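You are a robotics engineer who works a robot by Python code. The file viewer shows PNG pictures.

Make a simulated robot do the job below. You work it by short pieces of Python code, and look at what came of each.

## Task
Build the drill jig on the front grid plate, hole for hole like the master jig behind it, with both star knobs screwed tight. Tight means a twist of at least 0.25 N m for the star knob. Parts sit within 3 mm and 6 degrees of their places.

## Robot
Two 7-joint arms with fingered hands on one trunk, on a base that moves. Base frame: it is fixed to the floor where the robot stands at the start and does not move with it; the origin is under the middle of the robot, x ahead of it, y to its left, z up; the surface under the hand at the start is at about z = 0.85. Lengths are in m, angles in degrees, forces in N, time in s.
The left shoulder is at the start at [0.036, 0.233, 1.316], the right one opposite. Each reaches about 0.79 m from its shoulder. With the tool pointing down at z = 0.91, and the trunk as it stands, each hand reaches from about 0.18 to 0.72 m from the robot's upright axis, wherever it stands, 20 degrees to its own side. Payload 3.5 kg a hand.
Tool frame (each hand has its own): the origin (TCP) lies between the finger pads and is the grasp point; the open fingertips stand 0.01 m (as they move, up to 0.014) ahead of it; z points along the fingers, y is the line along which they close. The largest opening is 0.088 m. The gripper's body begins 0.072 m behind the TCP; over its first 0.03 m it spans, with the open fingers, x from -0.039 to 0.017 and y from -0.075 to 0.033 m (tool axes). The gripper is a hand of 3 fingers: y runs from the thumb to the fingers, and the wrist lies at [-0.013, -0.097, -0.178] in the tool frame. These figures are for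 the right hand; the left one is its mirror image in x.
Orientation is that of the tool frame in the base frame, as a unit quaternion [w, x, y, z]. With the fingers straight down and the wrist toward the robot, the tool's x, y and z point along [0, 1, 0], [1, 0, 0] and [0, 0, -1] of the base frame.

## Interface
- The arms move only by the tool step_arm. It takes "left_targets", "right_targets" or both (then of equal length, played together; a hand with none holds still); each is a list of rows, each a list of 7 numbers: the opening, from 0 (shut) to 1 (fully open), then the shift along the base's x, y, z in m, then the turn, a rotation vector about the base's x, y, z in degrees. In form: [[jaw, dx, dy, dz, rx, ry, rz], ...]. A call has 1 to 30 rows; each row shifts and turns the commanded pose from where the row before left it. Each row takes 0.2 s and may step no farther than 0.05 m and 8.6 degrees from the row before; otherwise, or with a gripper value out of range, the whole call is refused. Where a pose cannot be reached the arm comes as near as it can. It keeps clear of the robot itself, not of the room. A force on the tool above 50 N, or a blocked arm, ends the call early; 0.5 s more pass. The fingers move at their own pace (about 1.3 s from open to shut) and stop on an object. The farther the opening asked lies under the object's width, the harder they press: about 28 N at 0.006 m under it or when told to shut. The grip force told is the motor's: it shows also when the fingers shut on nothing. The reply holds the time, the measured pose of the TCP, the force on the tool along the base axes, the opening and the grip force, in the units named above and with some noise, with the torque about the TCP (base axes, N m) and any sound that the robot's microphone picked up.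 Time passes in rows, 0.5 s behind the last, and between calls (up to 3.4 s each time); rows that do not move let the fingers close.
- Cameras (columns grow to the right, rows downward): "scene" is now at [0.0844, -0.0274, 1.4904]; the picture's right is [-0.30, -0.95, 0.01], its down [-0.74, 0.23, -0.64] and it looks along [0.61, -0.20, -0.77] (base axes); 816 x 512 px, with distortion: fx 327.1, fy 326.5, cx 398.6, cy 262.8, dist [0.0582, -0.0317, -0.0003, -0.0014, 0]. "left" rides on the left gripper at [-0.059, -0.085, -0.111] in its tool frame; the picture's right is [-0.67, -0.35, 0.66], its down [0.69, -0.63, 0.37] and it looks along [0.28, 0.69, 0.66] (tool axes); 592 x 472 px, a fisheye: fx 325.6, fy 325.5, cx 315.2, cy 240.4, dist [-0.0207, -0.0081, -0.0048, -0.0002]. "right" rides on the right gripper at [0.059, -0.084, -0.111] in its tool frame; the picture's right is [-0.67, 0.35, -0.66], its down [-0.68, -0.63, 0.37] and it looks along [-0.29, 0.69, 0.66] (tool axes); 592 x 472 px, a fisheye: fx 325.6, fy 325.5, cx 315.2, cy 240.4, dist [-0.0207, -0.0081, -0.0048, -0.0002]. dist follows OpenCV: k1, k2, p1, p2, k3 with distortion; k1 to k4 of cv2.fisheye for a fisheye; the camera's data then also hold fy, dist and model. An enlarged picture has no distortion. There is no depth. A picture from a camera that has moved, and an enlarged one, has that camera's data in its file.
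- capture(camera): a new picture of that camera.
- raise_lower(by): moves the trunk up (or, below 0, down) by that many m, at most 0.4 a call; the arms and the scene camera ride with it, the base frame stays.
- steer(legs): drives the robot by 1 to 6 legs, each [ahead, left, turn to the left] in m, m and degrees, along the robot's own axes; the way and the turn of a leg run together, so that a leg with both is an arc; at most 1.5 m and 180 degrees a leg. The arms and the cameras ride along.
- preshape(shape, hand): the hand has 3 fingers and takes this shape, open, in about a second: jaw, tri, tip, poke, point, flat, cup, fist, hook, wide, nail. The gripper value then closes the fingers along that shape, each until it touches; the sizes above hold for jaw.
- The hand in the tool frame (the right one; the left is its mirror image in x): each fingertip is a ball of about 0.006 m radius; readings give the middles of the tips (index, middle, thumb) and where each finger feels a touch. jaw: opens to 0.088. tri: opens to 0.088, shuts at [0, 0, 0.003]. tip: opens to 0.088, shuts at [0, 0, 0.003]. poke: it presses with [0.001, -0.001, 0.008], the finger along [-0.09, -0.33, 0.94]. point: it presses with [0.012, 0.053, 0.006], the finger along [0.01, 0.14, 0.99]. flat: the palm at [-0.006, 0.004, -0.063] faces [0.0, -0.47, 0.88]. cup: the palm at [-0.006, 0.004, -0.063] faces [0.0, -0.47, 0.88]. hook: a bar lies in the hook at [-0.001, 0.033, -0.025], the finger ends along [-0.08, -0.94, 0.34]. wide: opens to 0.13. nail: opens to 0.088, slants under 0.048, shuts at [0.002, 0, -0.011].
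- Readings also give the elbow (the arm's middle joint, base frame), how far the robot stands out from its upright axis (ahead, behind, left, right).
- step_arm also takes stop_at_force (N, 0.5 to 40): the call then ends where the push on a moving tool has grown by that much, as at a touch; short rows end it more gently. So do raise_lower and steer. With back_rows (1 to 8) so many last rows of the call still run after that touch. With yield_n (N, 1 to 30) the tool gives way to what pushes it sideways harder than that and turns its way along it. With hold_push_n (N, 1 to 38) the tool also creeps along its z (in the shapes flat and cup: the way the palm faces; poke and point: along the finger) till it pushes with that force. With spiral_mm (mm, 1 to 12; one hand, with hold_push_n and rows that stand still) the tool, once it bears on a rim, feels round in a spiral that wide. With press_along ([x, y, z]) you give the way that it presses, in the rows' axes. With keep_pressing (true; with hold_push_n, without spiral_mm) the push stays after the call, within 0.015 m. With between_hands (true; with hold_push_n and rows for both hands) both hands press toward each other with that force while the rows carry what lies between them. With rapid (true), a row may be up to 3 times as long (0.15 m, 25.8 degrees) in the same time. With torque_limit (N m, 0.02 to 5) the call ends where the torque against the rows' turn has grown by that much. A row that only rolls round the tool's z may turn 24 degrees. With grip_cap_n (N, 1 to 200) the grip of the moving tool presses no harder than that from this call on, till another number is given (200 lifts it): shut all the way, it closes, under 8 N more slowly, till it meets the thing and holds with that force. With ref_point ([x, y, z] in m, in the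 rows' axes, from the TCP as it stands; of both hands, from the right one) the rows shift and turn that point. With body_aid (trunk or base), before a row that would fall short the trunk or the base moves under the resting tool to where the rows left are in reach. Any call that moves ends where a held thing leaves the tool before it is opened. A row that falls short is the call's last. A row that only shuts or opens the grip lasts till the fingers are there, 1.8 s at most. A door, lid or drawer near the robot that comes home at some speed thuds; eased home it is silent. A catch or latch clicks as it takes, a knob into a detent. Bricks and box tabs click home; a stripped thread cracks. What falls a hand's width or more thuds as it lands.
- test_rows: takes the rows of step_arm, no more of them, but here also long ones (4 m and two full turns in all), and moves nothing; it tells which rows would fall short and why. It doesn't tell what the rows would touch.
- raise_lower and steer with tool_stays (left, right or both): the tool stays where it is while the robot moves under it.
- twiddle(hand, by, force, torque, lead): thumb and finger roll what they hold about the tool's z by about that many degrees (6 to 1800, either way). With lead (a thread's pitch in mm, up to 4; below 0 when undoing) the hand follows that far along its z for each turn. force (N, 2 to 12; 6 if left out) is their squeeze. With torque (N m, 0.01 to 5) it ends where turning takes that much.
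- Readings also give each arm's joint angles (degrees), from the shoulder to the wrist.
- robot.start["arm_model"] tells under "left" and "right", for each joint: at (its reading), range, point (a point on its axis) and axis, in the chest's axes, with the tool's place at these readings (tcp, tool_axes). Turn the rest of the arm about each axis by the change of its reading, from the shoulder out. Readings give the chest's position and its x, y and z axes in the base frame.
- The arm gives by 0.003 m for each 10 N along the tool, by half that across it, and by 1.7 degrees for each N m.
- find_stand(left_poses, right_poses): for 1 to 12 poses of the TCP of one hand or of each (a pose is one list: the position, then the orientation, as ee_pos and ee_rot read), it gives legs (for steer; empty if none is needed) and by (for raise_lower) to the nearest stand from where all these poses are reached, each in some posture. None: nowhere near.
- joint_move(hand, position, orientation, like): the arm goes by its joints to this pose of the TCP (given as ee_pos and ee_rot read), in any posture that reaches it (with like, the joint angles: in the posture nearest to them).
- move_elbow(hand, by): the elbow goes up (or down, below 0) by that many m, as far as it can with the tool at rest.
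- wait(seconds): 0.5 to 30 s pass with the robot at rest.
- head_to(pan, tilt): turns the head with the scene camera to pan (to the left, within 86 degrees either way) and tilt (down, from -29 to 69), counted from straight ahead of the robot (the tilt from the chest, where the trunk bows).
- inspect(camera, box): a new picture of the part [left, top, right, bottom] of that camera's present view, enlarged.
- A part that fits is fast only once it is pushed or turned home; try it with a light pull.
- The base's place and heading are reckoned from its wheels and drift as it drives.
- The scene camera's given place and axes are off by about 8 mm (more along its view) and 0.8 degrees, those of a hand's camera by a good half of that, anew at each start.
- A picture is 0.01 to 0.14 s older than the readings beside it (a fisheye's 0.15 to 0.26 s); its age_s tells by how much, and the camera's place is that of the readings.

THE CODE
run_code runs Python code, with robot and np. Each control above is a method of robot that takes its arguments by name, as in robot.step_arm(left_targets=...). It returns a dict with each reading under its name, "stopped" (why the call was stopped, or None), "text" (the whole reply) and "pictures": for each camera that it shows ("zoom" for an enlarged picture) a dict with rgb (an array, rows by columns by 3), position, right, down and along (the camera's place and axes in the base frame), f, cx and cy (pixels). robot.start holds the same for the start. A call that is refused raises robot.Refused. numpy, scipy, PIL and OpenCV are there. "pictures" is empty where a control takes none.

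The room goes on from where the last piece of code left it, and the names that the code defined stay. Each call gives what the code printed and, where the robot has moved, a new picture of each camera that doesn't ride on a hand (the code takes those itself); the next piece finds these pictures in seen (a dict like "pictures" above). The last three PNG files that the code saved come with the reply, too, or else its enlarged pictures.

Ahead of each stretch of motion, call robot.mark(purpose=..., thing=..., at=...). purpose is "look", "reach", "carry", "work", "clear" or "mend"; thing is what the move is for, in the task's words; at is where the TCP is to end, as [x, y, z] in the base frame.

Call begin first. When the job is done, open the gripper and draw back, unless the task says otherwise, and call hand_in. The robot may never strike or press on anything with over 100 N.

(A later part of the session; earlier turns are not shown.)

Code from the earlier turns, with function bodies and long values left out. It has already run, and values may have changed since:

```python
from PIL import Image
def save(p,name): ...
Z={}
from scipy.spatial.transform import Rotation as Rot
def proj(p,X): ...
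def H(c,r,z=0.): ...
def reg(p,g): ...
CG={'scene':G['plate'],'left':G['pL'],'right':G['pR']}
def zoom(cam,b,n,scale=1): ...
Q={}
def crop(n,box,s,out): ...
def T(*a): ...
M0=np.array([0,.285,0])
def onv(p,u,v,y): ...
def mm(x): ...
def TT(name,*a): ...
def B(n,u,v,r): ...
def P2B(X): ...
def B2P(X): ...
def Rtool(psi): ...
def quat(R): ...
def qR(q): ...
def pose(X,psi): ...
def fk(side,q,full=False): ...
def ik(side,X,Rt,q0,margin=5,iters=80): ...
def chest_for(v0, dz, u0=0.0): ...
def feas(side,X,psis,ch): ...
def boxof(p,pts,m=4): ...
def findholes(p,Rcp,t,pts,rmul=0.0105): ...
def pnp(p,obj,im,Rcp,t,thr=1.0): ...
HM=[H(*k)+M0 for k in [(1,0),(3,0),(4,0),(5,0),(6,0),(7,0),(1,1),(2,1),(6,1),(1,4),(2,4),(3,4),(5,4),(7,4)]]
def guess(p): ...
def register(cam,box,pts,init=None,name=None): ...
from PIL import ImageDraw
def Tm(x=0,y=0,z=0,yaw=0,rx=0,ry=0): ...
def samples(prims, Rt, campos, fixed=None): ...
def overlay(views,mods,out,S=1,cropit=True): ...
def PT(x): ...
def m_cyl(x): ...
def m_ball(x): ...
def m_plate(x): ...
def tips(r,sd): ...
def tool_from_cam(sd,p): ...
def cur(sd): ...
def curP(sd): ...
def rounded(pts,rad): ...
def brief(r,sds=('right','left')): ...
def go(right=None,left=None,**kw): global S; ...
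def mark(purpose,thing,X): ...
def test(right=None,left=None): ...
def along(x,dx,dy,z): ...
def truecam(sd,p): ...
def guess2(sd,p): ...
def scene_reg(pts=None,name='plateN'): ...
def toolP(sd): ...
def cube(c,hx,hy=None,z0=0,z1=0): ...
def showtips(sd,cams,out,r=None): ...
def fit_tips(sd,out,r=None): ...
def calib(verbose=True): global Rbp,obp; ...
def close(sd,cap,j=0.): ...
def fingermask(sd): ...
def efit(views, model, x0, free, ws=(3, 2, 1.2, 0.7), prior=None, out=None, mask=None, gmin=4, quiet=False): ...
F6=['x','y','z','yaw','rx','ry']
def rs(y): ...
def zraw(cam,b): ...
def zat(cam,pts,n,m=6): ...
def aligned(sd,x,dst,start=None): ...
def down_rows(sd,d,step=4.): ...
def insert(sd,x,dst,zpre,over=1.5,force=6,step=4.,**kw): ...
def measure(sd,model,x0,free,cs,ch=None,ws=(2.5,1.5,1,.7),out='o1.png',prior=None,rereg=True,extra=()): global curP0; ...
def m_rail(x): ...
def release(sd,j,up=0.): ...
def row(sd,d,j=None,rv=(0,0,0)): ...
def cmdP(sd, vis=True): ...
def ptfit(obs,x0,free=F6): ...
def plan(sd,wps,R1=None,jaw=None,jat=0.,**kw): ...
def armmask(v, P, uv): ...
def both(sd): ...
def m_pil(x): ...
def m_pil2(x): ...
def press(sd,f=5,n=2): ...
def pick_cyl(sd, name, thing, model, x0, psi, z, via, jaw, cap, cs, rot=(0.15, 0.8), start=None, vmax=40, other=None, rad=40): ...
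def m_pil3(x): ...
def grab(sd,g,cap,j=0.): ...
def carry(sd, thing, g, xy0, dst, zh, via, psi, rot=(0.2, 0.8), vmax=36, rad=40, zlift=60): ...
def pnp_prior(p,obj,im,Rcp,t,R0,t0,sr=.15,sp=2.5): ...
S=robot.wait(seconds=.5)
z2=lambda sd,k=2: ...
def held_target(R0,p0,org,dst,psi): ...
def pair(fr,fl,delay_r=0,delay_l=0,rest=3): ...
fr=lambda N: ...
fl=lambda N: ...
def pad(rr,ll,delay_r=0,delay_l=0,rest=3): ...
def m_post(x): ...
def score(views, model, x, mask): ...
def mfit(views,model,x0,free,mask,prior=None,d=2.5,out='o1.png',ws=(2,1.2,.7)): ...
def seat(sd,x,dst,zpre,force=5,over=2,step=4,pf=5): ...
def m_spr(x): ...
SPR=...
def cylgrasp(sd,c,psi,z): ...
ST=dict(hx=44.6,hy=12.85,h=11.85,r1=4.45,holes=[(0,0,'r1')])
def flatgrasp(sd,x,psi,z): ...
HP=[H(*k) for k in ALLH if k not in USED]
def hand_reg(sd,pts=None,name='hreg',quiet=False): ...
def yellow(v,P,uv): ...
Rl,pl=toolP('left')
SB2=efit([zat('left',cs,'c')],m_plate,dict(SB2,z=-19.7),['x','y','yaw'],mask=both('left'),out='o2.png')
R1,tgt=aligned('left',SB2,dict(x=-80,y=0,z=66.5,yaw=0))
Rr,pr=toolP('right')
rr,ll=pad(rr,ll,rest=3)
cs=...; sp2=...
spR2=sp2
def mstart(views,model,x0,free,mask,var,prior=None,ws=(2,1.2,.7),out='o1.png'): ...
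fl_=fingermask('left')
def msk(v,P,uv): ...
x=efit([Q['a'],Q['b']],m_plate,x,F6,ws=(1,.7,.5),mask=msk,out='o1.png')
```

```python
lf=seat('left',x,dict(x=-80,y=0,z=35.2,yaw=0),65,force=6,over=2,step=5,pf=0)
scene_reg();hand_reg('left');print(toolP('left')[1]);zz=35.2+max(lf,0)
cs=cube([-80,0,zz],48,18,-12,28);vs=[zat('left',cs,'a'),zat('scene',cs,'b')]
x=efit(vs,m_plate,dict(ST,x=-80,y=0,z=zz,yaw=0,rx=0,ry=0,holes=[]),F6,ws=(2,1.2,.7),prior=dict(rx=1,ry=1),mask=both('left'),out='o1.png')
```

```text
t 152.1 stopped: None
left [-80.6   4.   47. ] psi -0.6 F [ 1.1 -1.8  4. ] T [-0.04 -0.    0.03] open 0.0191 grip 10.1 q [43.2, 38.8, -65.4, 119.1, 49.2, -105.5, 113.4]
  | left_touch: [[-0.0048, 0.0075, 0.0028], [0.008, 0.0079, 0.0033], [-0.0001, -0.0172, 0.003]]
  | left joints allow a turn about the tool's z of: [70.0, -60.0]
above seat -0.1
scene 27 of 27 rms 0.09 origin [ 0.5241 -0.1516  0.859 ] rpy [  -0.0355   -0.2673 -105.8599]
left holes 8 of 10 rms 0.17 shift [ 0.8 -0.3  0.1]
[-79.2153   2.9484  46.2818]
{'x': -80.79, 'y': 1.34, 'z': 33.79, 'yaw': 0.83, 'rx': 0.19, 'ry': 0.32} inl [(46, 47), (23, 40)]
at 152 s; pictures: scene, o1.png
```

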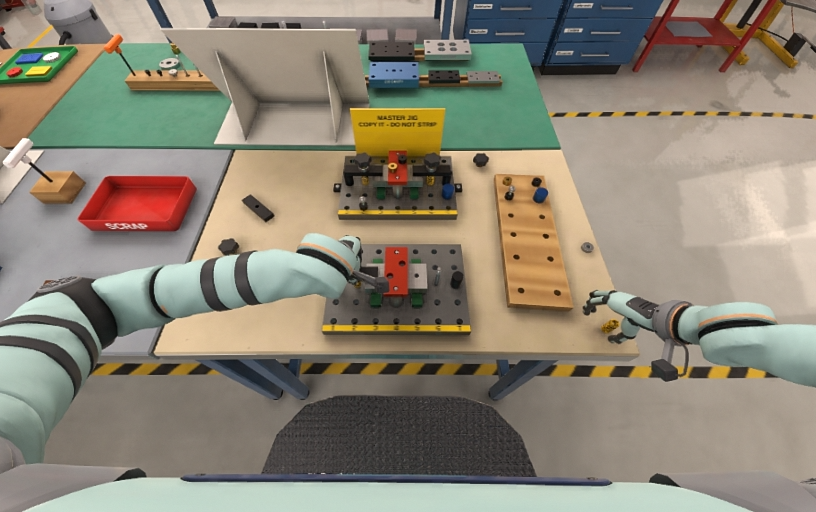

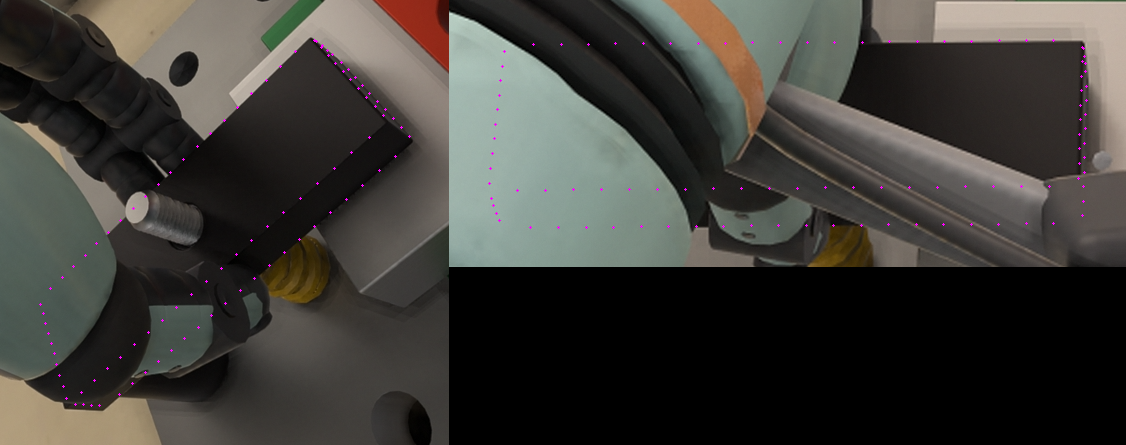

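```python
mark('clear','strap',[-80,3,95]);release('left',.52)
hand_reg('left');Rl,pl=cmdP('left');hand_reg('right');Rr,pr=toolP('right')
SA=dict(ST,x=-335.4,y=214.7,z=-20,yaw=-41.75);ga=flatgrasp('left',SA,SA['yaw'],-8.5)
def sprgrasp(sd,c,psi,z):
    R=Rtool(psi);return np.array([c[0],c[1],z])+R[:,0]*(.6 if sd=='right' else -.6)+R[:,1]*1.5
g=sprgrasp('right',[spR2['x'],spR2['y']],24.5,8.5);d=Rr.T@(g-pr);print(d)
rr=plan('right',[pr+Rr[:,1]*d[1]*.8+Rr[:,0]*d[0]*.25,g],start=(Rr,pr),rad=6,vmax=5)
ll=plan('left',[pl+[0,0,55],[-240,130,95],ga+[0,0,62],ga+[0,0,25]],SA['yaw'],start=(Rl,pl),rad=35,rot=(.15,.9),vmax=40,jaw=.55,jat=.3)
rr,ll=pad(rr,ll,rest=3)
if test(rr,ll):
    mark('reach','strap and spring',ga);go(rr,ll)
    scene_reg();hand_reg('right');hand_reg('left');print(toolP('right')[1],g,toolP('left')[1])
    cs=cube([399.7,-85.4,-20],16,16,0,36);fm=both('right')
    sp2=mfit([zat('right',cs,'c')],m_spr,dict(SPR,x=399.7,y=-85.4,z=-20),['x','y'],lambda v,P,uv:yellow(v,P,uv)&fm(v,P,uv),d=1.5,out='o2.png')
    R,p=toolP('right');print('spring in tool',R.T@(np.array([sp2['x'],sp2['y'],p[2]])-p))
    cs=cube([-335.4,214.7,-20],45,42,0,12)
    SAs=efit([zat('scene',cs,'b')],m_plate,SA,['x','y','yaw'],mask=both('left'))
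    SAl=efit([zat('left',cs,'a')],m_plate,SA,['x','y','yaw'],mask=both('left'),out='o1.png',ws=(4,2.5,1.5,1,.7))
```

```text
t 154.0 stopped: None
left [-80.7   4.   47.2] psi -0.6 F [ 0.4 -0.3  0.6] T [-0.02 -0.01  0.  ] open 0.0452 grip 0.0 q [43.1, 38.7, -65.3, 119.2, 49.3, -105.8, 113.6]
  | left_mean force: [-0.03, -0.05, 0.5]
  | right_mean force: [0.18, 0.14, -0.18]
  | left joints allow a turn about the tool's z of: [70.0, -60.0]
left holes 5 of 8 rms 0.07 shift [0.6 0.  0. ]
right holes 2 of 2 rms 0.02 shift [-0.4 -0.4 -0.5]
[-20.2261  -7.6777  -0.2191]
rows 17
t 157.4 stopped: None
right [398.4 -83.8   7. ] psi 24.5 F [-0.  -0.3 -0.3] T [-0.02 -0.01  0.  ] open 0.0448 grip 0.0 q [5.1, 93.2, -49.7, 117.0, 39.3, -14.5, 43.9]
left [-335.1  215.3   14.2] psi -41.6 F [-0.   0.1 -0.7] T [ 0.01 -0.02  0.  ] open 0.0478 grip 0.0 q [53.4, 41.0, -44.2, 35.1, 114.3, -59.7, -42.3]
  | left_mean force: [-0.09, 0.19, 0.13]
  | right_mean force: [-0.46, 0.11, 0.15]
  | left joints allow a turn about the tool's z of: [0.0, -20.0]
  | right joints allow a turn about the tool's z of: [160.0, 0.0]
scene 31 of 31 rms 0.08 origin [ 0.5242 -0.1516  0.859 ] rpy [  -0.0283   -0.2762 -105.8676]
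right no holes seen: readings only
left holes 2 of 2 rms 0.03 shift [-0.3  0.2 -0.1]
[397.2471 -84.408    7.6864] [398.572  -84.2975   8.5   ] [-334.9568  214.7077   13.0719]
2021 {'x': 398.41, 'y': -85.07}
2021 {'x': 398.41, 'y': -85.07}
2021 {'x': 398.41, 'y': -85.07}
2021 {'x': 398.42, 'y': -85.07}
spring in tool [-0.7829 -1.0884 -0.0063]
{'x': -335.55, 'y': 214.86, 'yaw': -41.78} inl [(125, 131)]
{'x': -334.91, 'y': 215.17, 'yaw': -41.57} inl [(77, 93)]
at 157 s; pictures: scene, o2.png, o1.png
```

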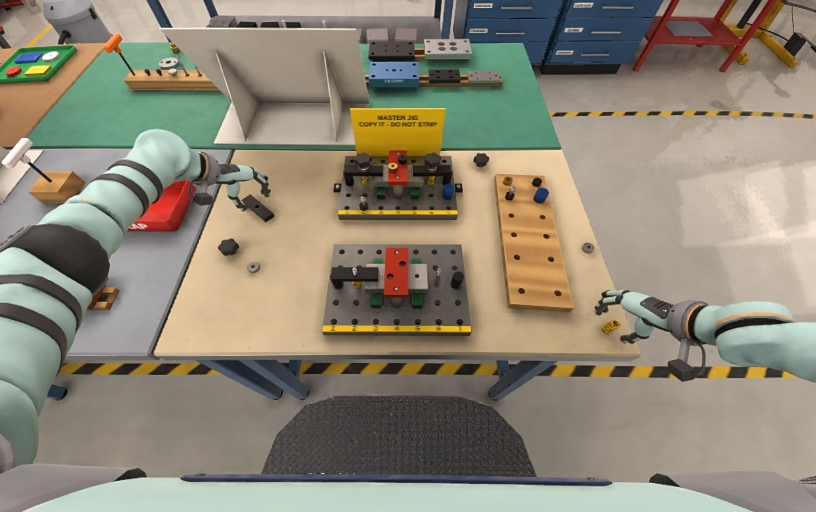

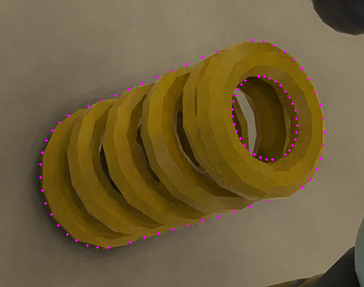

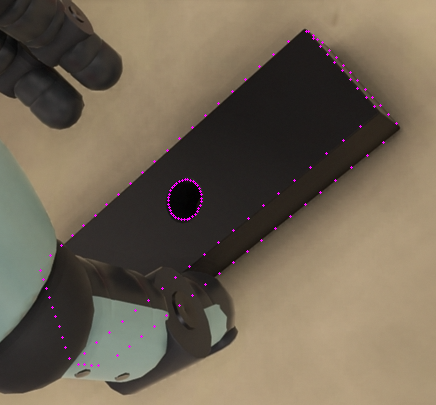

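```python
ga=flatgrasp('left',SAl,SAl['yaw'],-8.5);l1=plan('left',[ga],SAl['yaw'],start=toolP('left'),vmax=7);print(robot.test_rows(left_targets=l1)['text'])
mark('mend','spring',g);close('right',6)
def centre(sd):
    t=[x for x in S.get(sd+'_touch',[]) if x is not None and not isinstance(x,str)] if S.get(sd+'_touch') is not None else []
    if len(t)<3: print('touches',t);return None
    t=np.array(t)[:,:2]*1000;A=2*(t[1:]-t[0]);b=(t[1:]**2).sum(1)-(t[0]**2).sum();c=np.linalg.solve(A,b);print('centre by touch',c,'r',np.linalg.norm(t[0]-c));return c
c=centre('right')
```

```text
every row is in reach
left fingertips at the last pose, as now bent (base frame): [[0.832, 0.088, 0.858], [0.843, 0.096, 0.859], [0.803, 0.141, 0.859]]
t 159.3 stopped: None
right [398.3 -83.8   7.1] psi 24.5 F [ 0.5 -0.1  0.7] T [-0.01  0.01 -0.01] open 0.0089 grip 4.7 q [5.1, 93.2, -49.7, 117.0, 39.3, -14.5, 43.9]
  | left_mean force: [0.03, -0.13, -0.07]
  | right_mean force: [0.06, -0.04, 0.07]
  | right_touch: [[0.0038, 0.0037, 0.0033], [-0.0064, 0.0019, 0.0041], [-0.0002, -0.0104, 0.0031]]
  | right joints allow a turn about the tool's z of: [160.0, 0.0]
[[0.0058, 0.0102, 0.0031], [-0.009, 0.0058, 0.0042], [-0.0001, -0.0154, 0.0035]] ['right_touch: [[0.0038, 0.0037, 0.0033], [-0.0064, 0.0019, 0.0041], [-0.0002, -0.0104, 0.0031]]']
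centre by touch [-0.3209 -2.7483] r 7.652623668969899
at 159 s; pictures: scene
```

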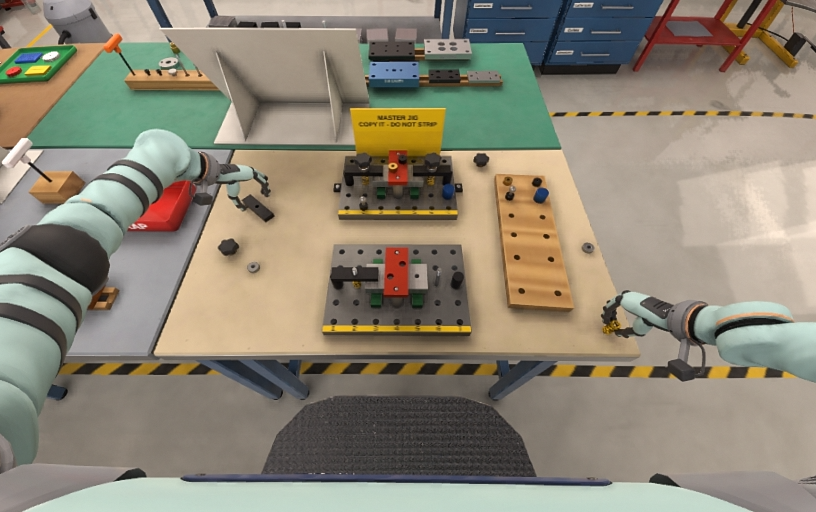

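```python
hand_reg('right');Rr,pr=toolP('right')
org=pr+Rr[:,0]*c[0]+Rr[:,1]*c[1];org[2]=-20
tgt=held_target(Rr,pr,org,[80,0,66],4)
rr=plan('right',[pr+[0,0,70],[200,-30,120],tgt+[0,0,22],tgt],4,start=(Rr,pr),rad=40,rot=(.25,.85),vmax=36)
rr,ll=pad(rr,l1,delay_l=4,rest=3)
if test(rr,ll):
    mark('carry','spring',tgt-[0,0,66]);go(rr,ll);centre('right')
    scene_reg();hand_reg('right');hand_reg('left');print(toolP('right')[1],toolP('left')[1],ga);cs=cube([80,0,66],16,16,-22,36)
    vs=[zat('right',cs,'a'),zat('scene',cs,'b')];fm=both('right')
    x=mfit(vs,m_spr,dict(SPR,x=80,y=0,z=toolP('right')[1][2]-(pr[2]+20),rx=0,ry=0),['x','y','z','rx','ry'],lambda v,P,uv:yellow(v,P,uv)&fm(v,P,uv),prior=dict(rx=4,ry=4,z=1),d=2)
    save(Z['a'],'a.png')
```

```text
right no holes seen: readings only
rows 19
t 164.0 stopped: None
right [78.6  2.7 96.2] psi 4.2 F [ 0.2 -0.5 -1. ] T [-0.04 -0.01  0.02] open 0.0097 grip 4.5 q [46.4, 37.3, -60.3, 123.5, 59.3, -114.4, 112.9]
left [-331.9  214.6   -7.9] psi -41.6 F [-1.   0.8  0.5] T [ 0.03 -0.01  0.02] open 0.0478 grip 0.1 q [53.8, 37.3, -42.8, 28.7, 114.5, -58.7, -47.3]
  | left_mean force: [-0.31, 0.06, -0.29]
  | right_mean force: [-0.08, 0.17, -0.22]
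  | right_touch: [[0.0026, 0.0059, 0.003], [-0.0069, 0.0033, 0.0033], [0.0, -0.0102, 0.0022]]
  | left joints allow a turn about the tool's z of: [0.0, -20.0]
  | right joints allow a turn about the tool's z of: [30.0, -320.0]
centre by touch [-0.3767 -1.8792] r 8.329302182879703
scene 27 of 28 rms 0.07 origin [ 0.524  -0.1516  0.859 ] rpy [  -0.0355   -0.261  -105.8693]
right holes 14 of 17 rms 0.17 shift [ 0.   0.8 -0.7]
left holes 2 of 2 rms 0.01 shift [-1.   0.5  0.3]
[78.5477  4.2779 94.7558] [-332.8317  215.2973   -6.7117] [-333.4951  215.2524   -8.5   ]
1787 {'x': 80.2, 'y': 1.53, 'z': 67.82, 'rx': -1.95, 'ry': -0.59}
1787 {'x': 80.2, 'y': 1.56, 'z': 67.79, 'rx': -1.92, 'ry': -0.58}
1787 {'x': 80.19, 'y': 1.54, 'z': 67.84, 'rx': -1.9, 'ry': -0.6}
1434 {'x': 80.05, 'y': 1.85, 'z': 68.37, 'rx': 4.18, 'ry': -0.86}
at 164 s; pictures: scene, o1.png, a.png
```

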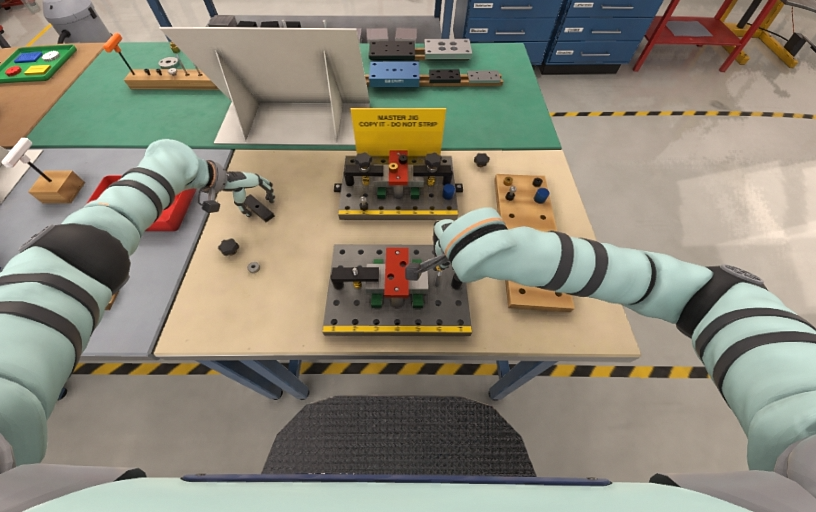

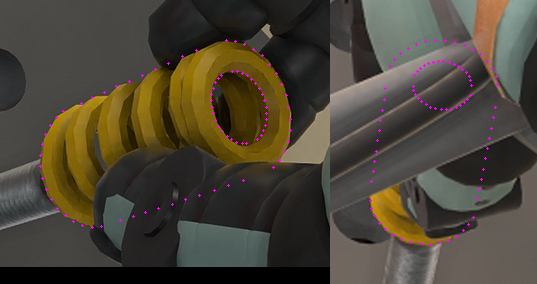

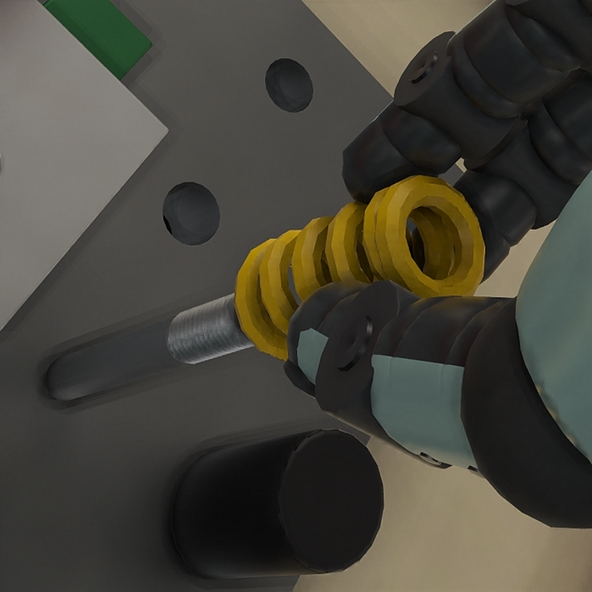

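```python
lf=seat('right',x,dict(x=80,y=0,z=0,yaw=0),65,force=3.5,over=1,step=5,pf=0)
scene_reg();hand_reg('right');print(toolP('right')[1])
cs=cube([80,0,max(lf,0)],16,16,-10,36);vs=[zat('right',cs,'a'),zat('scene',cs,'b')];fm=both('right')
x=mfit(vs,m_spr,dict(SPR,x=80,y=0,z=max(lf,0),rx=0,ry=0),['x','y','z','rx','ry'],lambda v,P,uv:yellow(v,P,uv)&fm(v,P,uv),prior=dict(rx=4,ry=4,z=1),d=1.5);save(Z['a'],'a.png')
```

```text
t 167.0 stopped: stopped in row 13 (right hand): the force on the tool changed by as much as was asked; the commanded pose now lies on the row's line, as far along as the tool got
right [80.1 -0.  56.1] psi 4.0 F [-1.1  0.2 -1.3] T [ 0.01 -0.03  0.02] open 0.0081 grip 4.2 q [42.2, 37.3, -64.0, 121.0, 47.8, -106.2, 110.1]
  | right_touch: [[0.0013, 0.006, 0.0031], [-0.0059, 0.0038, 0.0028], [0.0002, -0.0101, 0.0028]]
  | right joints allow a turn about the tool's z of: [60.0, -310.0]
  | stopped in row 13 (right hand): the force on the tool changed by as much as was asked; the commanded pose now lies on the row's line, as far along as the tool got
above seat 27.7
scene 25 of 26 rms 0.06 origin [ 0.524  -0.1515  0.8591] rpy [  -0.0384   -0.2587 -105.8714]
right holes 9 of 11 rms 0.07 shift [ 1.   0.5 -0.5]
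[79.9018  1.3223 55.9609]
1774 {'x': 81.18, 'y': 0.82, 'z': 28.23, 'rx': 1.88, 'ry': -0.43}
1774 {'x': 81.18, 'y': 0.82, 'z': 28.21, 'rx': 1.85, 'ry': -0.41}
1772 {'x': 81.25, 'y': 0.9, 'z': 28.02, 'rx': 1.59, 'ry': -0.51}
1771 {'x': 81.26, 'y': 0.91, 'z': 28.03, 'rx': 1.59, 'ry': -0.55}
at 167 s; pictures: scene, o1.png, a.png
```

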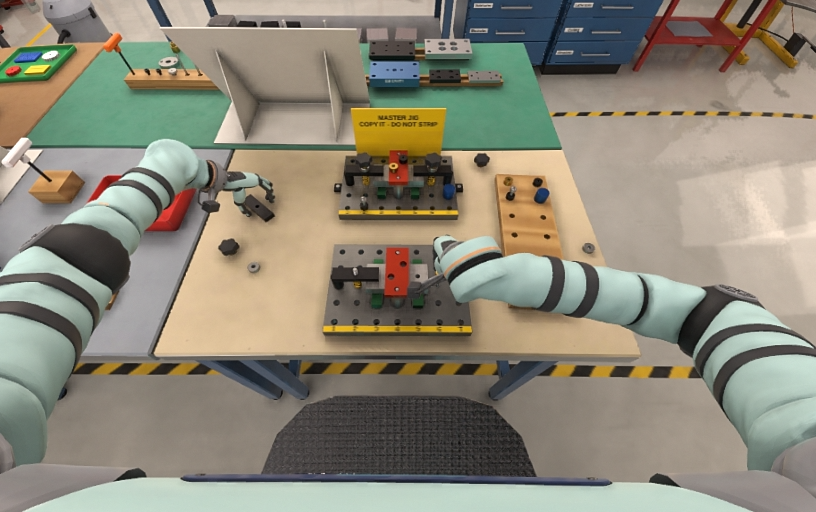

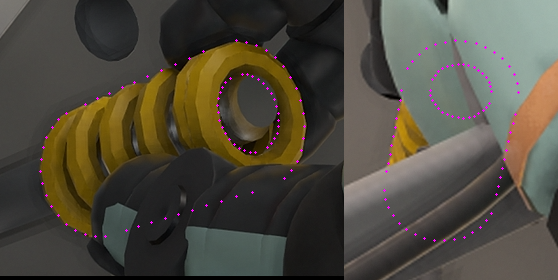

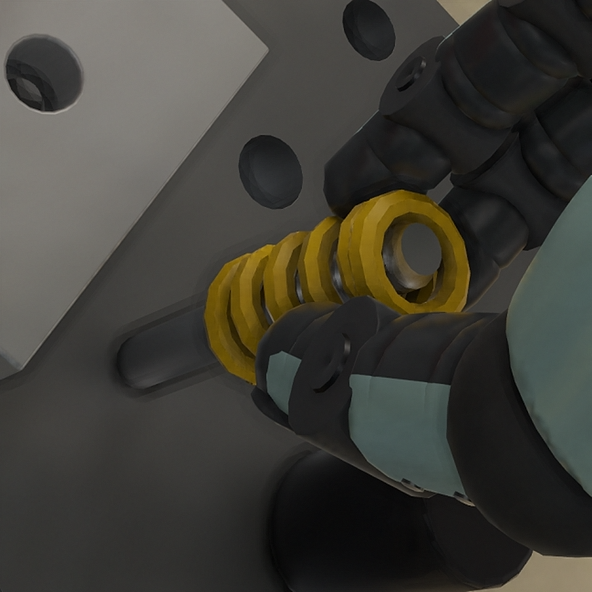

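```python
go([row('right',[-.15,-.1,-28.6/6])]*6,stop_at_force=6)
scene_reg();hand_reg('right');print(toolP('right')[1])
cs=cube([80,0,0],16,16,-10,36);vs=[zat('right',cs,'a'),zat('scene',cs,'b')];fm=both('right')
x=mfit(vs,m_spr,dict(SPR,x=80,y=0,z=0,rx=0,ry=0),['x','y','z','rx','ry'],lambda v,P,uv:yellow(v,P,uv)&fm(v,P,uv),prior=dict(rx=4,ry=4,z=1),d=1.5)
```

```text
t 168.6 stopped: None
right [79.4  0.  27.9] psi 3.9 F [-1.4  1.1  0.2] T [ 0.01 -0.01  0.03] open 0.008 grip 6.1 q [40.2, 36.6, -66.4, 117.5, 42.0, -100.8, 108.6]
  | right_touch: [[0.0023, 0.0062, 0.0032], [-0.0059, 0.0036, 0.0024], [-0.001, -0.0094, 0.0031]]
  | right joints allow a turn about the tool's z of: [60.0, -70.0]
scene 24 of 25 rms 0.06 origin [ 0.524  -0.1517  0.859 ] rpy [  -0.035    -0.2604 -105.8684]
right holes 5 of 9 rms 0.05 shift [0.2 0.8 1.5]
[79.5529  0.5955 29.5236]
1306 {'x': 81.17, 'y': 0.31, 'z': 1.39, 'rx': 0.5, 'ry': -0.44}
1302 {'x': 81.17, 'y': 0.51, 'z': 1.08, 'rx': 0.42, 'ry': -0.2}
1298 {'x': 81.17, 'y': 0.52, 'z': 1.08, 'rx': 0.41, 'ry': -0.17}
1296 {'x': 81.17, 'y': 0.48, 'z': 1.14, 'rx': 0.47, 'ry': -0.2}
at 169 s; pictures: scene, o1.png
```

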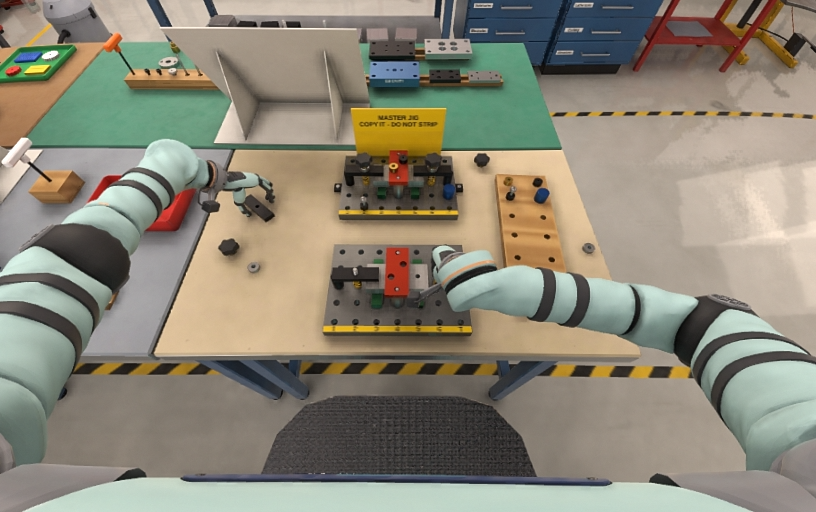

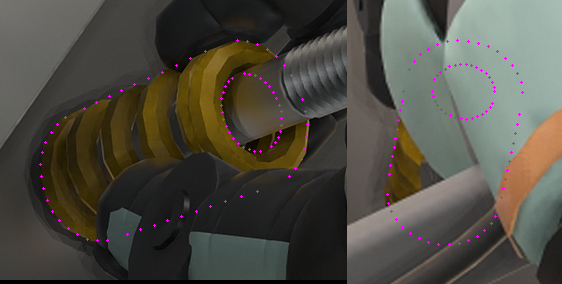

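```python
mark('clear','spring',[80,0,90])
go([row('right',[0,0,0],.42),row('right',[0,0,0],.42)],[row('left',[-.4,0,-1.3]),row('left',[0,0,0],0)],grip_cap_n=10);print(S['left_fingertips'])
hand_reg('left');Rl,pl=toolP('left');hand_reg('right');Rr,pr=cmdP('right');print(pl,pr)
cs=cube([-335.4,214.7,-20],45,42,0,12)
SA2=efit([zat('left',cs,'c')],m_plate,SAl,['x','y','yaw'],mask=both('left'),out='o2.png')
R1,tgt=aligned('left',SA2,dict(x=80,y=0,z=66.5,yaw=0));print(tgt)
ll=plan('left',[pl+[0,0,85],[-150,70,112],tgt+[0,0,30],tgt],R1,start=(Rl,pl),rad=50,rot=(.15,.8),vmax=38)
BLUE=dict(r=13.8,h=24.3,ch=.3);g=cylgrasp('right',[335.7,231.8],18,19)
rr=plan('right',[pr+[0,0,68],g+[0,0,72],g+[0,0,24]],18,start=(Rr,pr),rad=35,vmax=42,jaw=.54,jat=.35)
print(len(rr),len(ll));rr,ll=pad(rr,ll,rest=3,delay_l=1)
if S['left_opening']>.012 and test(rr,ll):
    mark('carry','strap',tgt-[0,0,31]);go(rr,ll);print(S['left_fingertips'])
    scene_reg();hand_reg('left');hand_reg('right');print(toolP('left')[1],toolP('right')[1])
    cs=cube([80,0,66],48,18,-12,14);vs=[zat('left',cs,'a'),zat('scene',cs,'b')];fl_=fingermask('left')
    def msk(v,P,uv):
        m=armmask(v,P,uv)
        if v is Q['a']: return m&(fl_(v,P,uv)|((P[:,0]<.048)&(P[:,1]<-.008)&(P[:,2]<.074)))
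        return m&fl_(v,P,uv)
    x=mstart(vs,m_plate,dict(ST,x=80,y=0,z=toolP('left')[1][2]-(pl[2]+20),yaw=0,rx=0,ry=0),F6,msk,dict(x=(-2,2),y=(-2,0,2),ry=(-1.5,1.5)),prior=dict(z=1,rx=2,ry=3))
```

```text
t 170.6 stopped: None
right [80.2 -0.4 26.5] psi 4.0 F [ 0.4 -0.3 -0.1] T [0.05 0.04 0.  ] open 0.0351 grip 0.1 q [40.2, 36.7, -66.4, 117.5, 41.9, -100.7, 108.5]
left [-332.9  215.1   -7.6] psi -41.6 F [0.4 0.3 0. ] T [-0.03  0.02  0.  ] open 0.0207 grip 10.3 q [54.0, 36.9, -42.6, 27.7, 114.7, -58.8, -48.0]
  | left_touch: [[-0.0052, 0.0112, 0.0026], [0.0102, 0.0114, 0.003], [0.0003, -0.0157, 0.0032]]
  | left joints allow a turn about the tool's z of: [0.0, -20.0]
  | right joints allow a turn about the tool's z of: [60.0, -70.0]
[[-0.0051, 0.013, 0.0031], [0.0096, 0.0153, 0.003], [0.0, -0.0193, 0.0016]]
left holes 2 of 2 rms 0.02 shift [-0.5  0.2  0.5]
right holes 4 of 7 rms 0.02 shift [ 0.9  0.9 -0.3]
[-332.1853  214.7006   -8.467 ] [80.2678 -0.0894 27.0441]
{'x': -333.68, 'y': 216.87, 'yaw': -41.01} inl [(57, 79)]
[82.5519 -0.661  78.033 ]
15 21
rows 25
t 176.3 stopped: None
right [333.3 231.5  42. ] psi 17.9 F [ 0.4 -0.6 -0.4] T [ 0.01  0.04 -0.02] open 0.0456 grip 0.0 q [53.2, 47.0, -50.7, 54.7, 87.4, -49.2, 6.2]
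left [81.3  0.8 78.6] psi -0.7 F [ 0.3 -0.1 -2. ] T [-0.02 -0.01  0.01] open 0.018 grip 10.5 q [58.9, 11.4, -71.1, 100.5, 60.7, -121.1, 129.4]
  | left_mean force: [0.03, 0.03, -2.0]
  | left_touch: [[-0.0054, 0.011, 0.0042], [0.0089, 0.0104, 0.0025], [-0.0018, -0.0163, 0.0032]]
  | right_mean force: [0.13, 0.14, -0.02]
  | left joints allow a turn about the tool's z of: [200.0, -30.0]
  | right joints allow a turn about the tool's z of: [90.0, -30.0]
[[-0.0039, 0.0144, 0.0037], [0.0097, 0.0141, 0.0029], [-0.0013, -0.02, 0.0032]]
scene 18 of 18 rms 0.05 origin [ 0.5241 -0.1516  0.8589] rpy [  -0.0271   -0.2535 -105.8737]
left holes 4 of 5 rms 0.23 shift [-0.1  1.3  4.6]
right holes 2 of 2 rms 0.01 shift [ 3.4  1.1 -2.6]
[83.9689 -1.2321 81.8513] [335.0769 232.9914  41.2895]
2166 {'x': 81.76, 'y': -2.06, 'z': 70.37, 'yaw': 4.85, 'rx': 0.3, 'ry': 1.54}
2164 {'x': 81.75, 'y': -2.02, 'z': 70.31, 'yaw': 4.84, 'rx': 0.29, 'ry': 1.55}
2162 {'x': 81.78, 'y': -2.06, 'z': 70.34, 'yaw': 4.78, 'rx': 0.22, 'ry': 1.4}
2137 {'x': 81.76, 'y': -2.02, 'z': 70.29, 'yaw': 4.74, 'rx': 0.25, 'ry': 1.36}
at 176 s; pictures: scene, o2.png, o1.png
```

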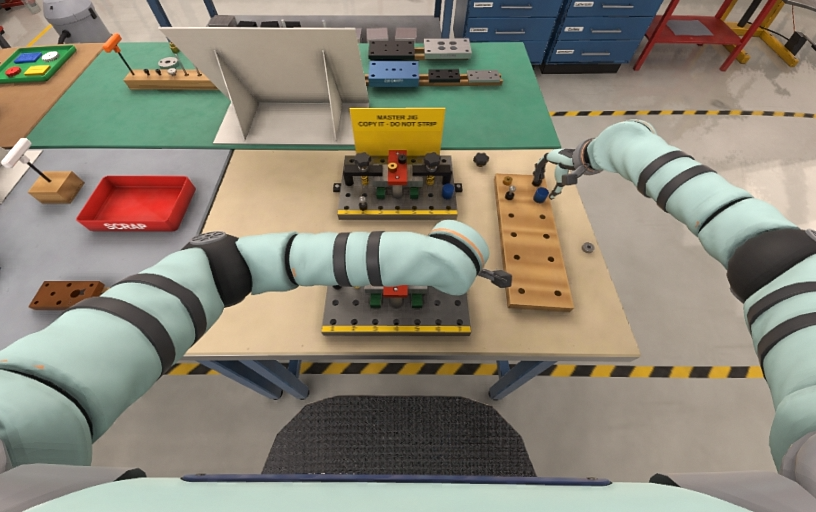

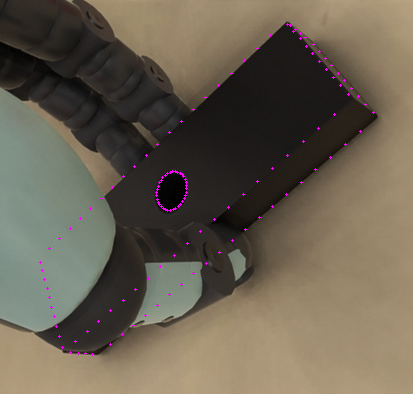

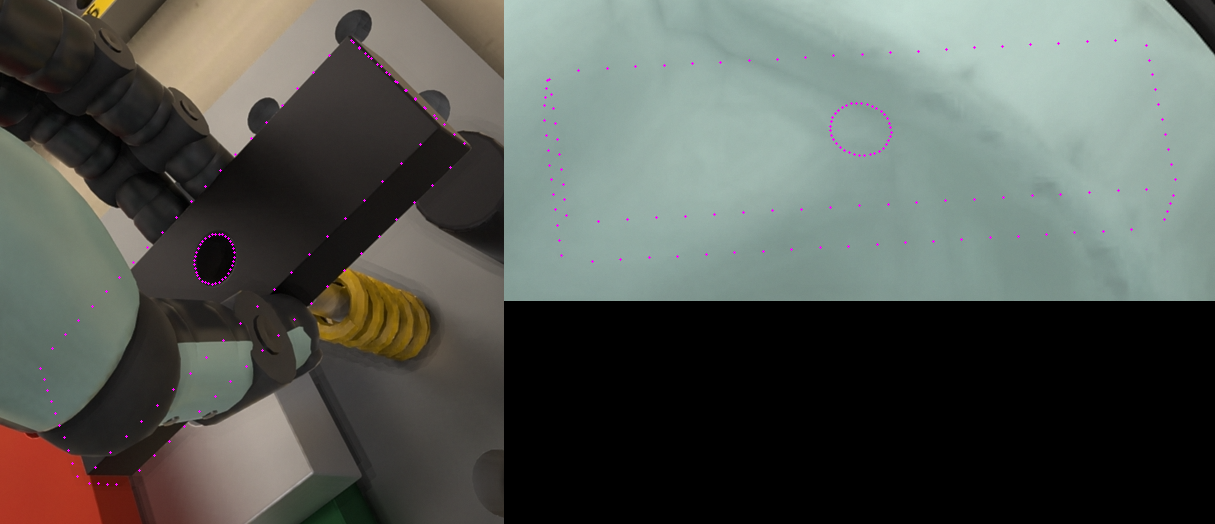

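```python
p=robot.capture(camera='left')['pictures']['left'];q=reg(p,guess2('left',p))
im=Image.fromarray(p['rgb']).resize((1184,944),Image.BICUBIC);d=ImageDraw.Draw(im)
for X in HP+HM:
    P,_,_=samples([('circ',0,0,0,6.5,'all')],(np.eye(3),X),q['position'])
    for a,b in (proj(q,P)+.5)*2: d.point((a,b),fill=(255,0,255))
im.save('a.png');print(curP('left')[1])
```

```text
[83.0759 -1.007  78.8519]
at 176 s; pictures: a.png
```

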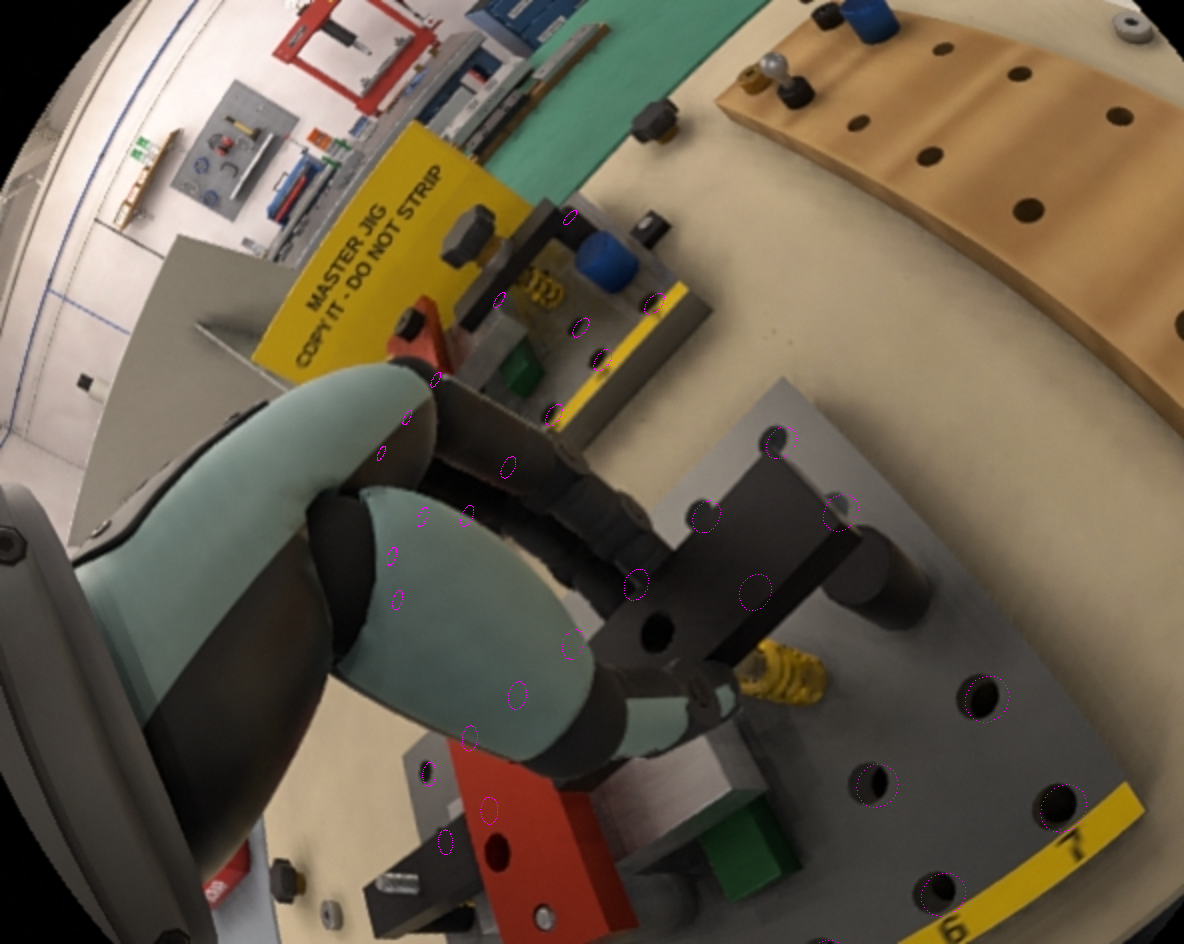

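```python
def edge_reg(sd,holes,out='o2.png',init=None):
    p=robot.capture(camera=sd)['pictures'][sd];g0=init or guess2(sd,p);q=reg(p,g0);c0=q['position']*1000
    vs=[];Hs=np.array(holes)*1000
    for X in Hs:
        try: z=zraw(sd,boxof(q,np.array(cube(X,11,11))/1000,2))
        except robot.Refused: continue
        v=reg(z,g0);v['hole']=X;vs.append(v)
    def model(x):
        R=Rot.from_rotvec(np.radians([x['rx'],x['ry'],x['yaw']])).as_matrix()
        return [('circ',X[0],X[1],0,6.45,'all') for X in Hs],(R,(c0-R@c0+[x['x'],x['y'],x['z']])/1000)
    fm=both(sd)
    x=efit(vs,model,dict(x=0,y=0,z=0,rx=0,ry=0,yaw=0),F6,ws=(3,2,1.2,.7,.5),prior=dict(x=3,y=3,z=3,rx=.15,ry=.15,yaw=.15),mask=lambda v,P,uv:(np.linalg.norm(P*1000-v['hole'],axis=1)<12)&armmask(v,P,uv))
    R,t=model(x)[1];g=(g0[0]@R,g0[0]@t+g0[1],p);CG[sd]=g;Q[sd+'N']=reg(p,g)
    if out:
        o=Image.new('RGB',(200*len(vs),200))
        for i,v in enumerate(vs):
            overlay([v],[model(x)],'_t.png',cropit=False);o.paste(Image.open('_t.png').resize((200,200)),(200*i,0))
        o.save(out)
    return g
edge_reg('left',[H(6,0),H(7,0),H(6,1),H(7,1),H(7,4),H(1,4),H(7,0)+M0,H(6,0)+M0,H(6,1)+M0]);print(toolP('left')[1])
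cs=cube([80,0,66],48,18,-12,14);vs=[zat('left',cs,'a')];fl_=fingermask('left')
x=mstart(vs,m_plate,dict(ST,x=81,y=-1,z=toolP('left')[1][2]-11.5,yaw=0,rx=0,ry=0),F6,msk,dict(yaw=(-2,0,2),y=(-2,0,2),ry=(-2,0)),prior=dict(z=.7,rx=2,ry=3));save(Z['a'],'a.png')
```

```text
{'x': -2.25, 'y': 1.76, 'z': 0.87, 'yaw': 0.02, 'rx': 0.01, 'ry': -0.17} inl [(36, 36), (36, 36), (36, 36), (36, 36), (31, 31), (36, 36), (36, 36), (36, 36), (36, 36)]
[85.0283 -2.7762 78.1224]
2223 {'x': 82.51, 'y': -2.87, 'z': 65.91, 'yaw': 3.15, 'rx': 1.23, 'ry': -0.05}
2209 {'x': 82.51, 'y': -2.83, 'z': 65.91, 'yaw': 3.0, 'rx': 1.23, 'ry': -0.18}
2183 {'x': 82.45, 'y': -2.36, 'z': 65.1, 'yaw': 3.14, 'rx': 1.46, 'ry': -0.31}
2137 {'x': 82.71, 'y': -3.47, 'z': 66.59, 'yaw': 4.74, 'rx': 0.96, 'ry': 1.93}
at 176 s; pictures: o2.png, o1.png, a.png
```

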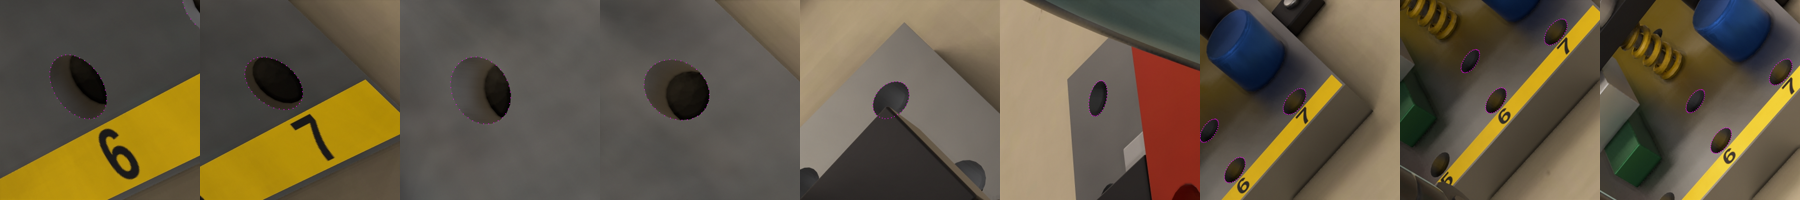

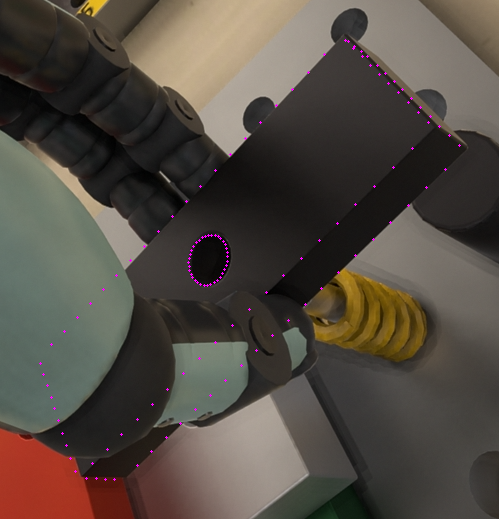

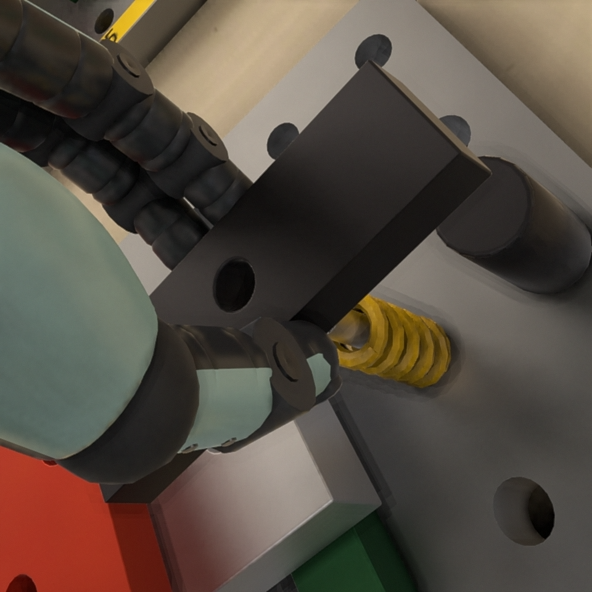

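```python
obs=[('a',(44.7,12.9,11.9),(369,61)),('a',(44.7,-12.9,11.9),(459,151)),('a',(44.7,-12.9,0),(491,171)),('a',(-44.7,-12.9,11.9),(105,502)),('a',(-44.7,-12.9,0),(151,503)),('a',(0,0,12),(234,285))]
x1=ptfit(obs,x)
x2=ptfit(obs,dict(x,z=66.6),['x','y','yaw','rx','ry'])
for xi in(x1,x2):
    x=efit([Q['a']],m_plate,xi,F6,ws=(1,.7,.5),mask=msk,out='o1.png',prior=dict(z=.7))
R,p=toolP('left');print(R.T@(np.array([x['x'],x['y'],x['z']])-p))
```

```text
[82.955  -2.5235 65.1182  3.3103  0.5901 -0.342 ] 2.686349391669978
[83.6084 -3.4736  2.4366  0.3744 -1.6794] 3.863216031371131
{'x': 82.61, 'y': -3.24, 'z': 66.29, 'yaw': 4.69, 'rx': 1.14, 'ry': 1.87} inl [(75, 86)]
{'x': 82.71, 'y': -3.53, 'z': 66.62, 'yaw': 4.94, 'rx': 0.96, 'ry': 2.09} inl [(77, 85)]
[ 2.2639 -0.8814 11.5008]
at 176 s; pictures: o1.png
```

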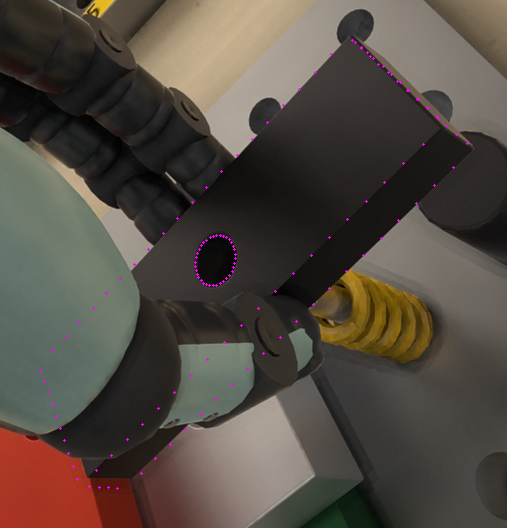

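```python
x=dict(x=83.1,y=-3.0,z=66,yaw=2.7,rx=.5,ry=-.6)
lf=seat('left',x,dict(x=80,y=0,z=35.2,yaw=0),64.5,force=6,over=2,step=5,pf=0)
edge_reg('left',[H(6,0),H(7,0),H(6,1),H(7,1),H(7,4),H(7,0)+M0,H(6,0)+M0,H(6,1)+M0]);print(toolP('left')[1]);zz=35.2+max(lf,0)
cs=cube([80,0,zz],48,18,-12,28);zat('left',cs,'a');save(Z['a'],'a.png')
```

```text
t 178.0 stopped: stopped in row 6 (left hand): the force on the tool changed by as much as was asked; the commanded pose now lies on the row's line, as far along as the tool got
left [80.7  4.  74.3] psi -3.1 F [0.2 0.7 0. ] T [0.01 0.02 0.01] open 0.0184 grip 10.6 q [60.0, 12.7, -72.0, 99.9, 60.2, -116.9, 125.6]
  | left_touch: [[-0.0045, 0.0101, 0.003], [0.009, 0.0111, 0.0037], [0.0, -0.0155, 0.003]]
  | left joints allow a turn about the tool's z of: [190.0, -40.0]
  | stopped in row 6 (left hand): the force on the tool changed by as much as was asked; the commanded pose now lies on the row's line, as far along as the tool got
above seat 26.5
{'x': -0.99, 'y': 0.18, 'z': 0.58, 'yaw': -0.07, 'rx': -0.11, 'ry': -0.12} inl [(36, 36), (36, 36), (36, 36), (35, 35), (36, 36), (36, 36), (36, 36), (36, 36)]
[80.5639  2.5829 73.9405]
at 178 s; pictures: scene, _t.png, o2.png, a.png
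```

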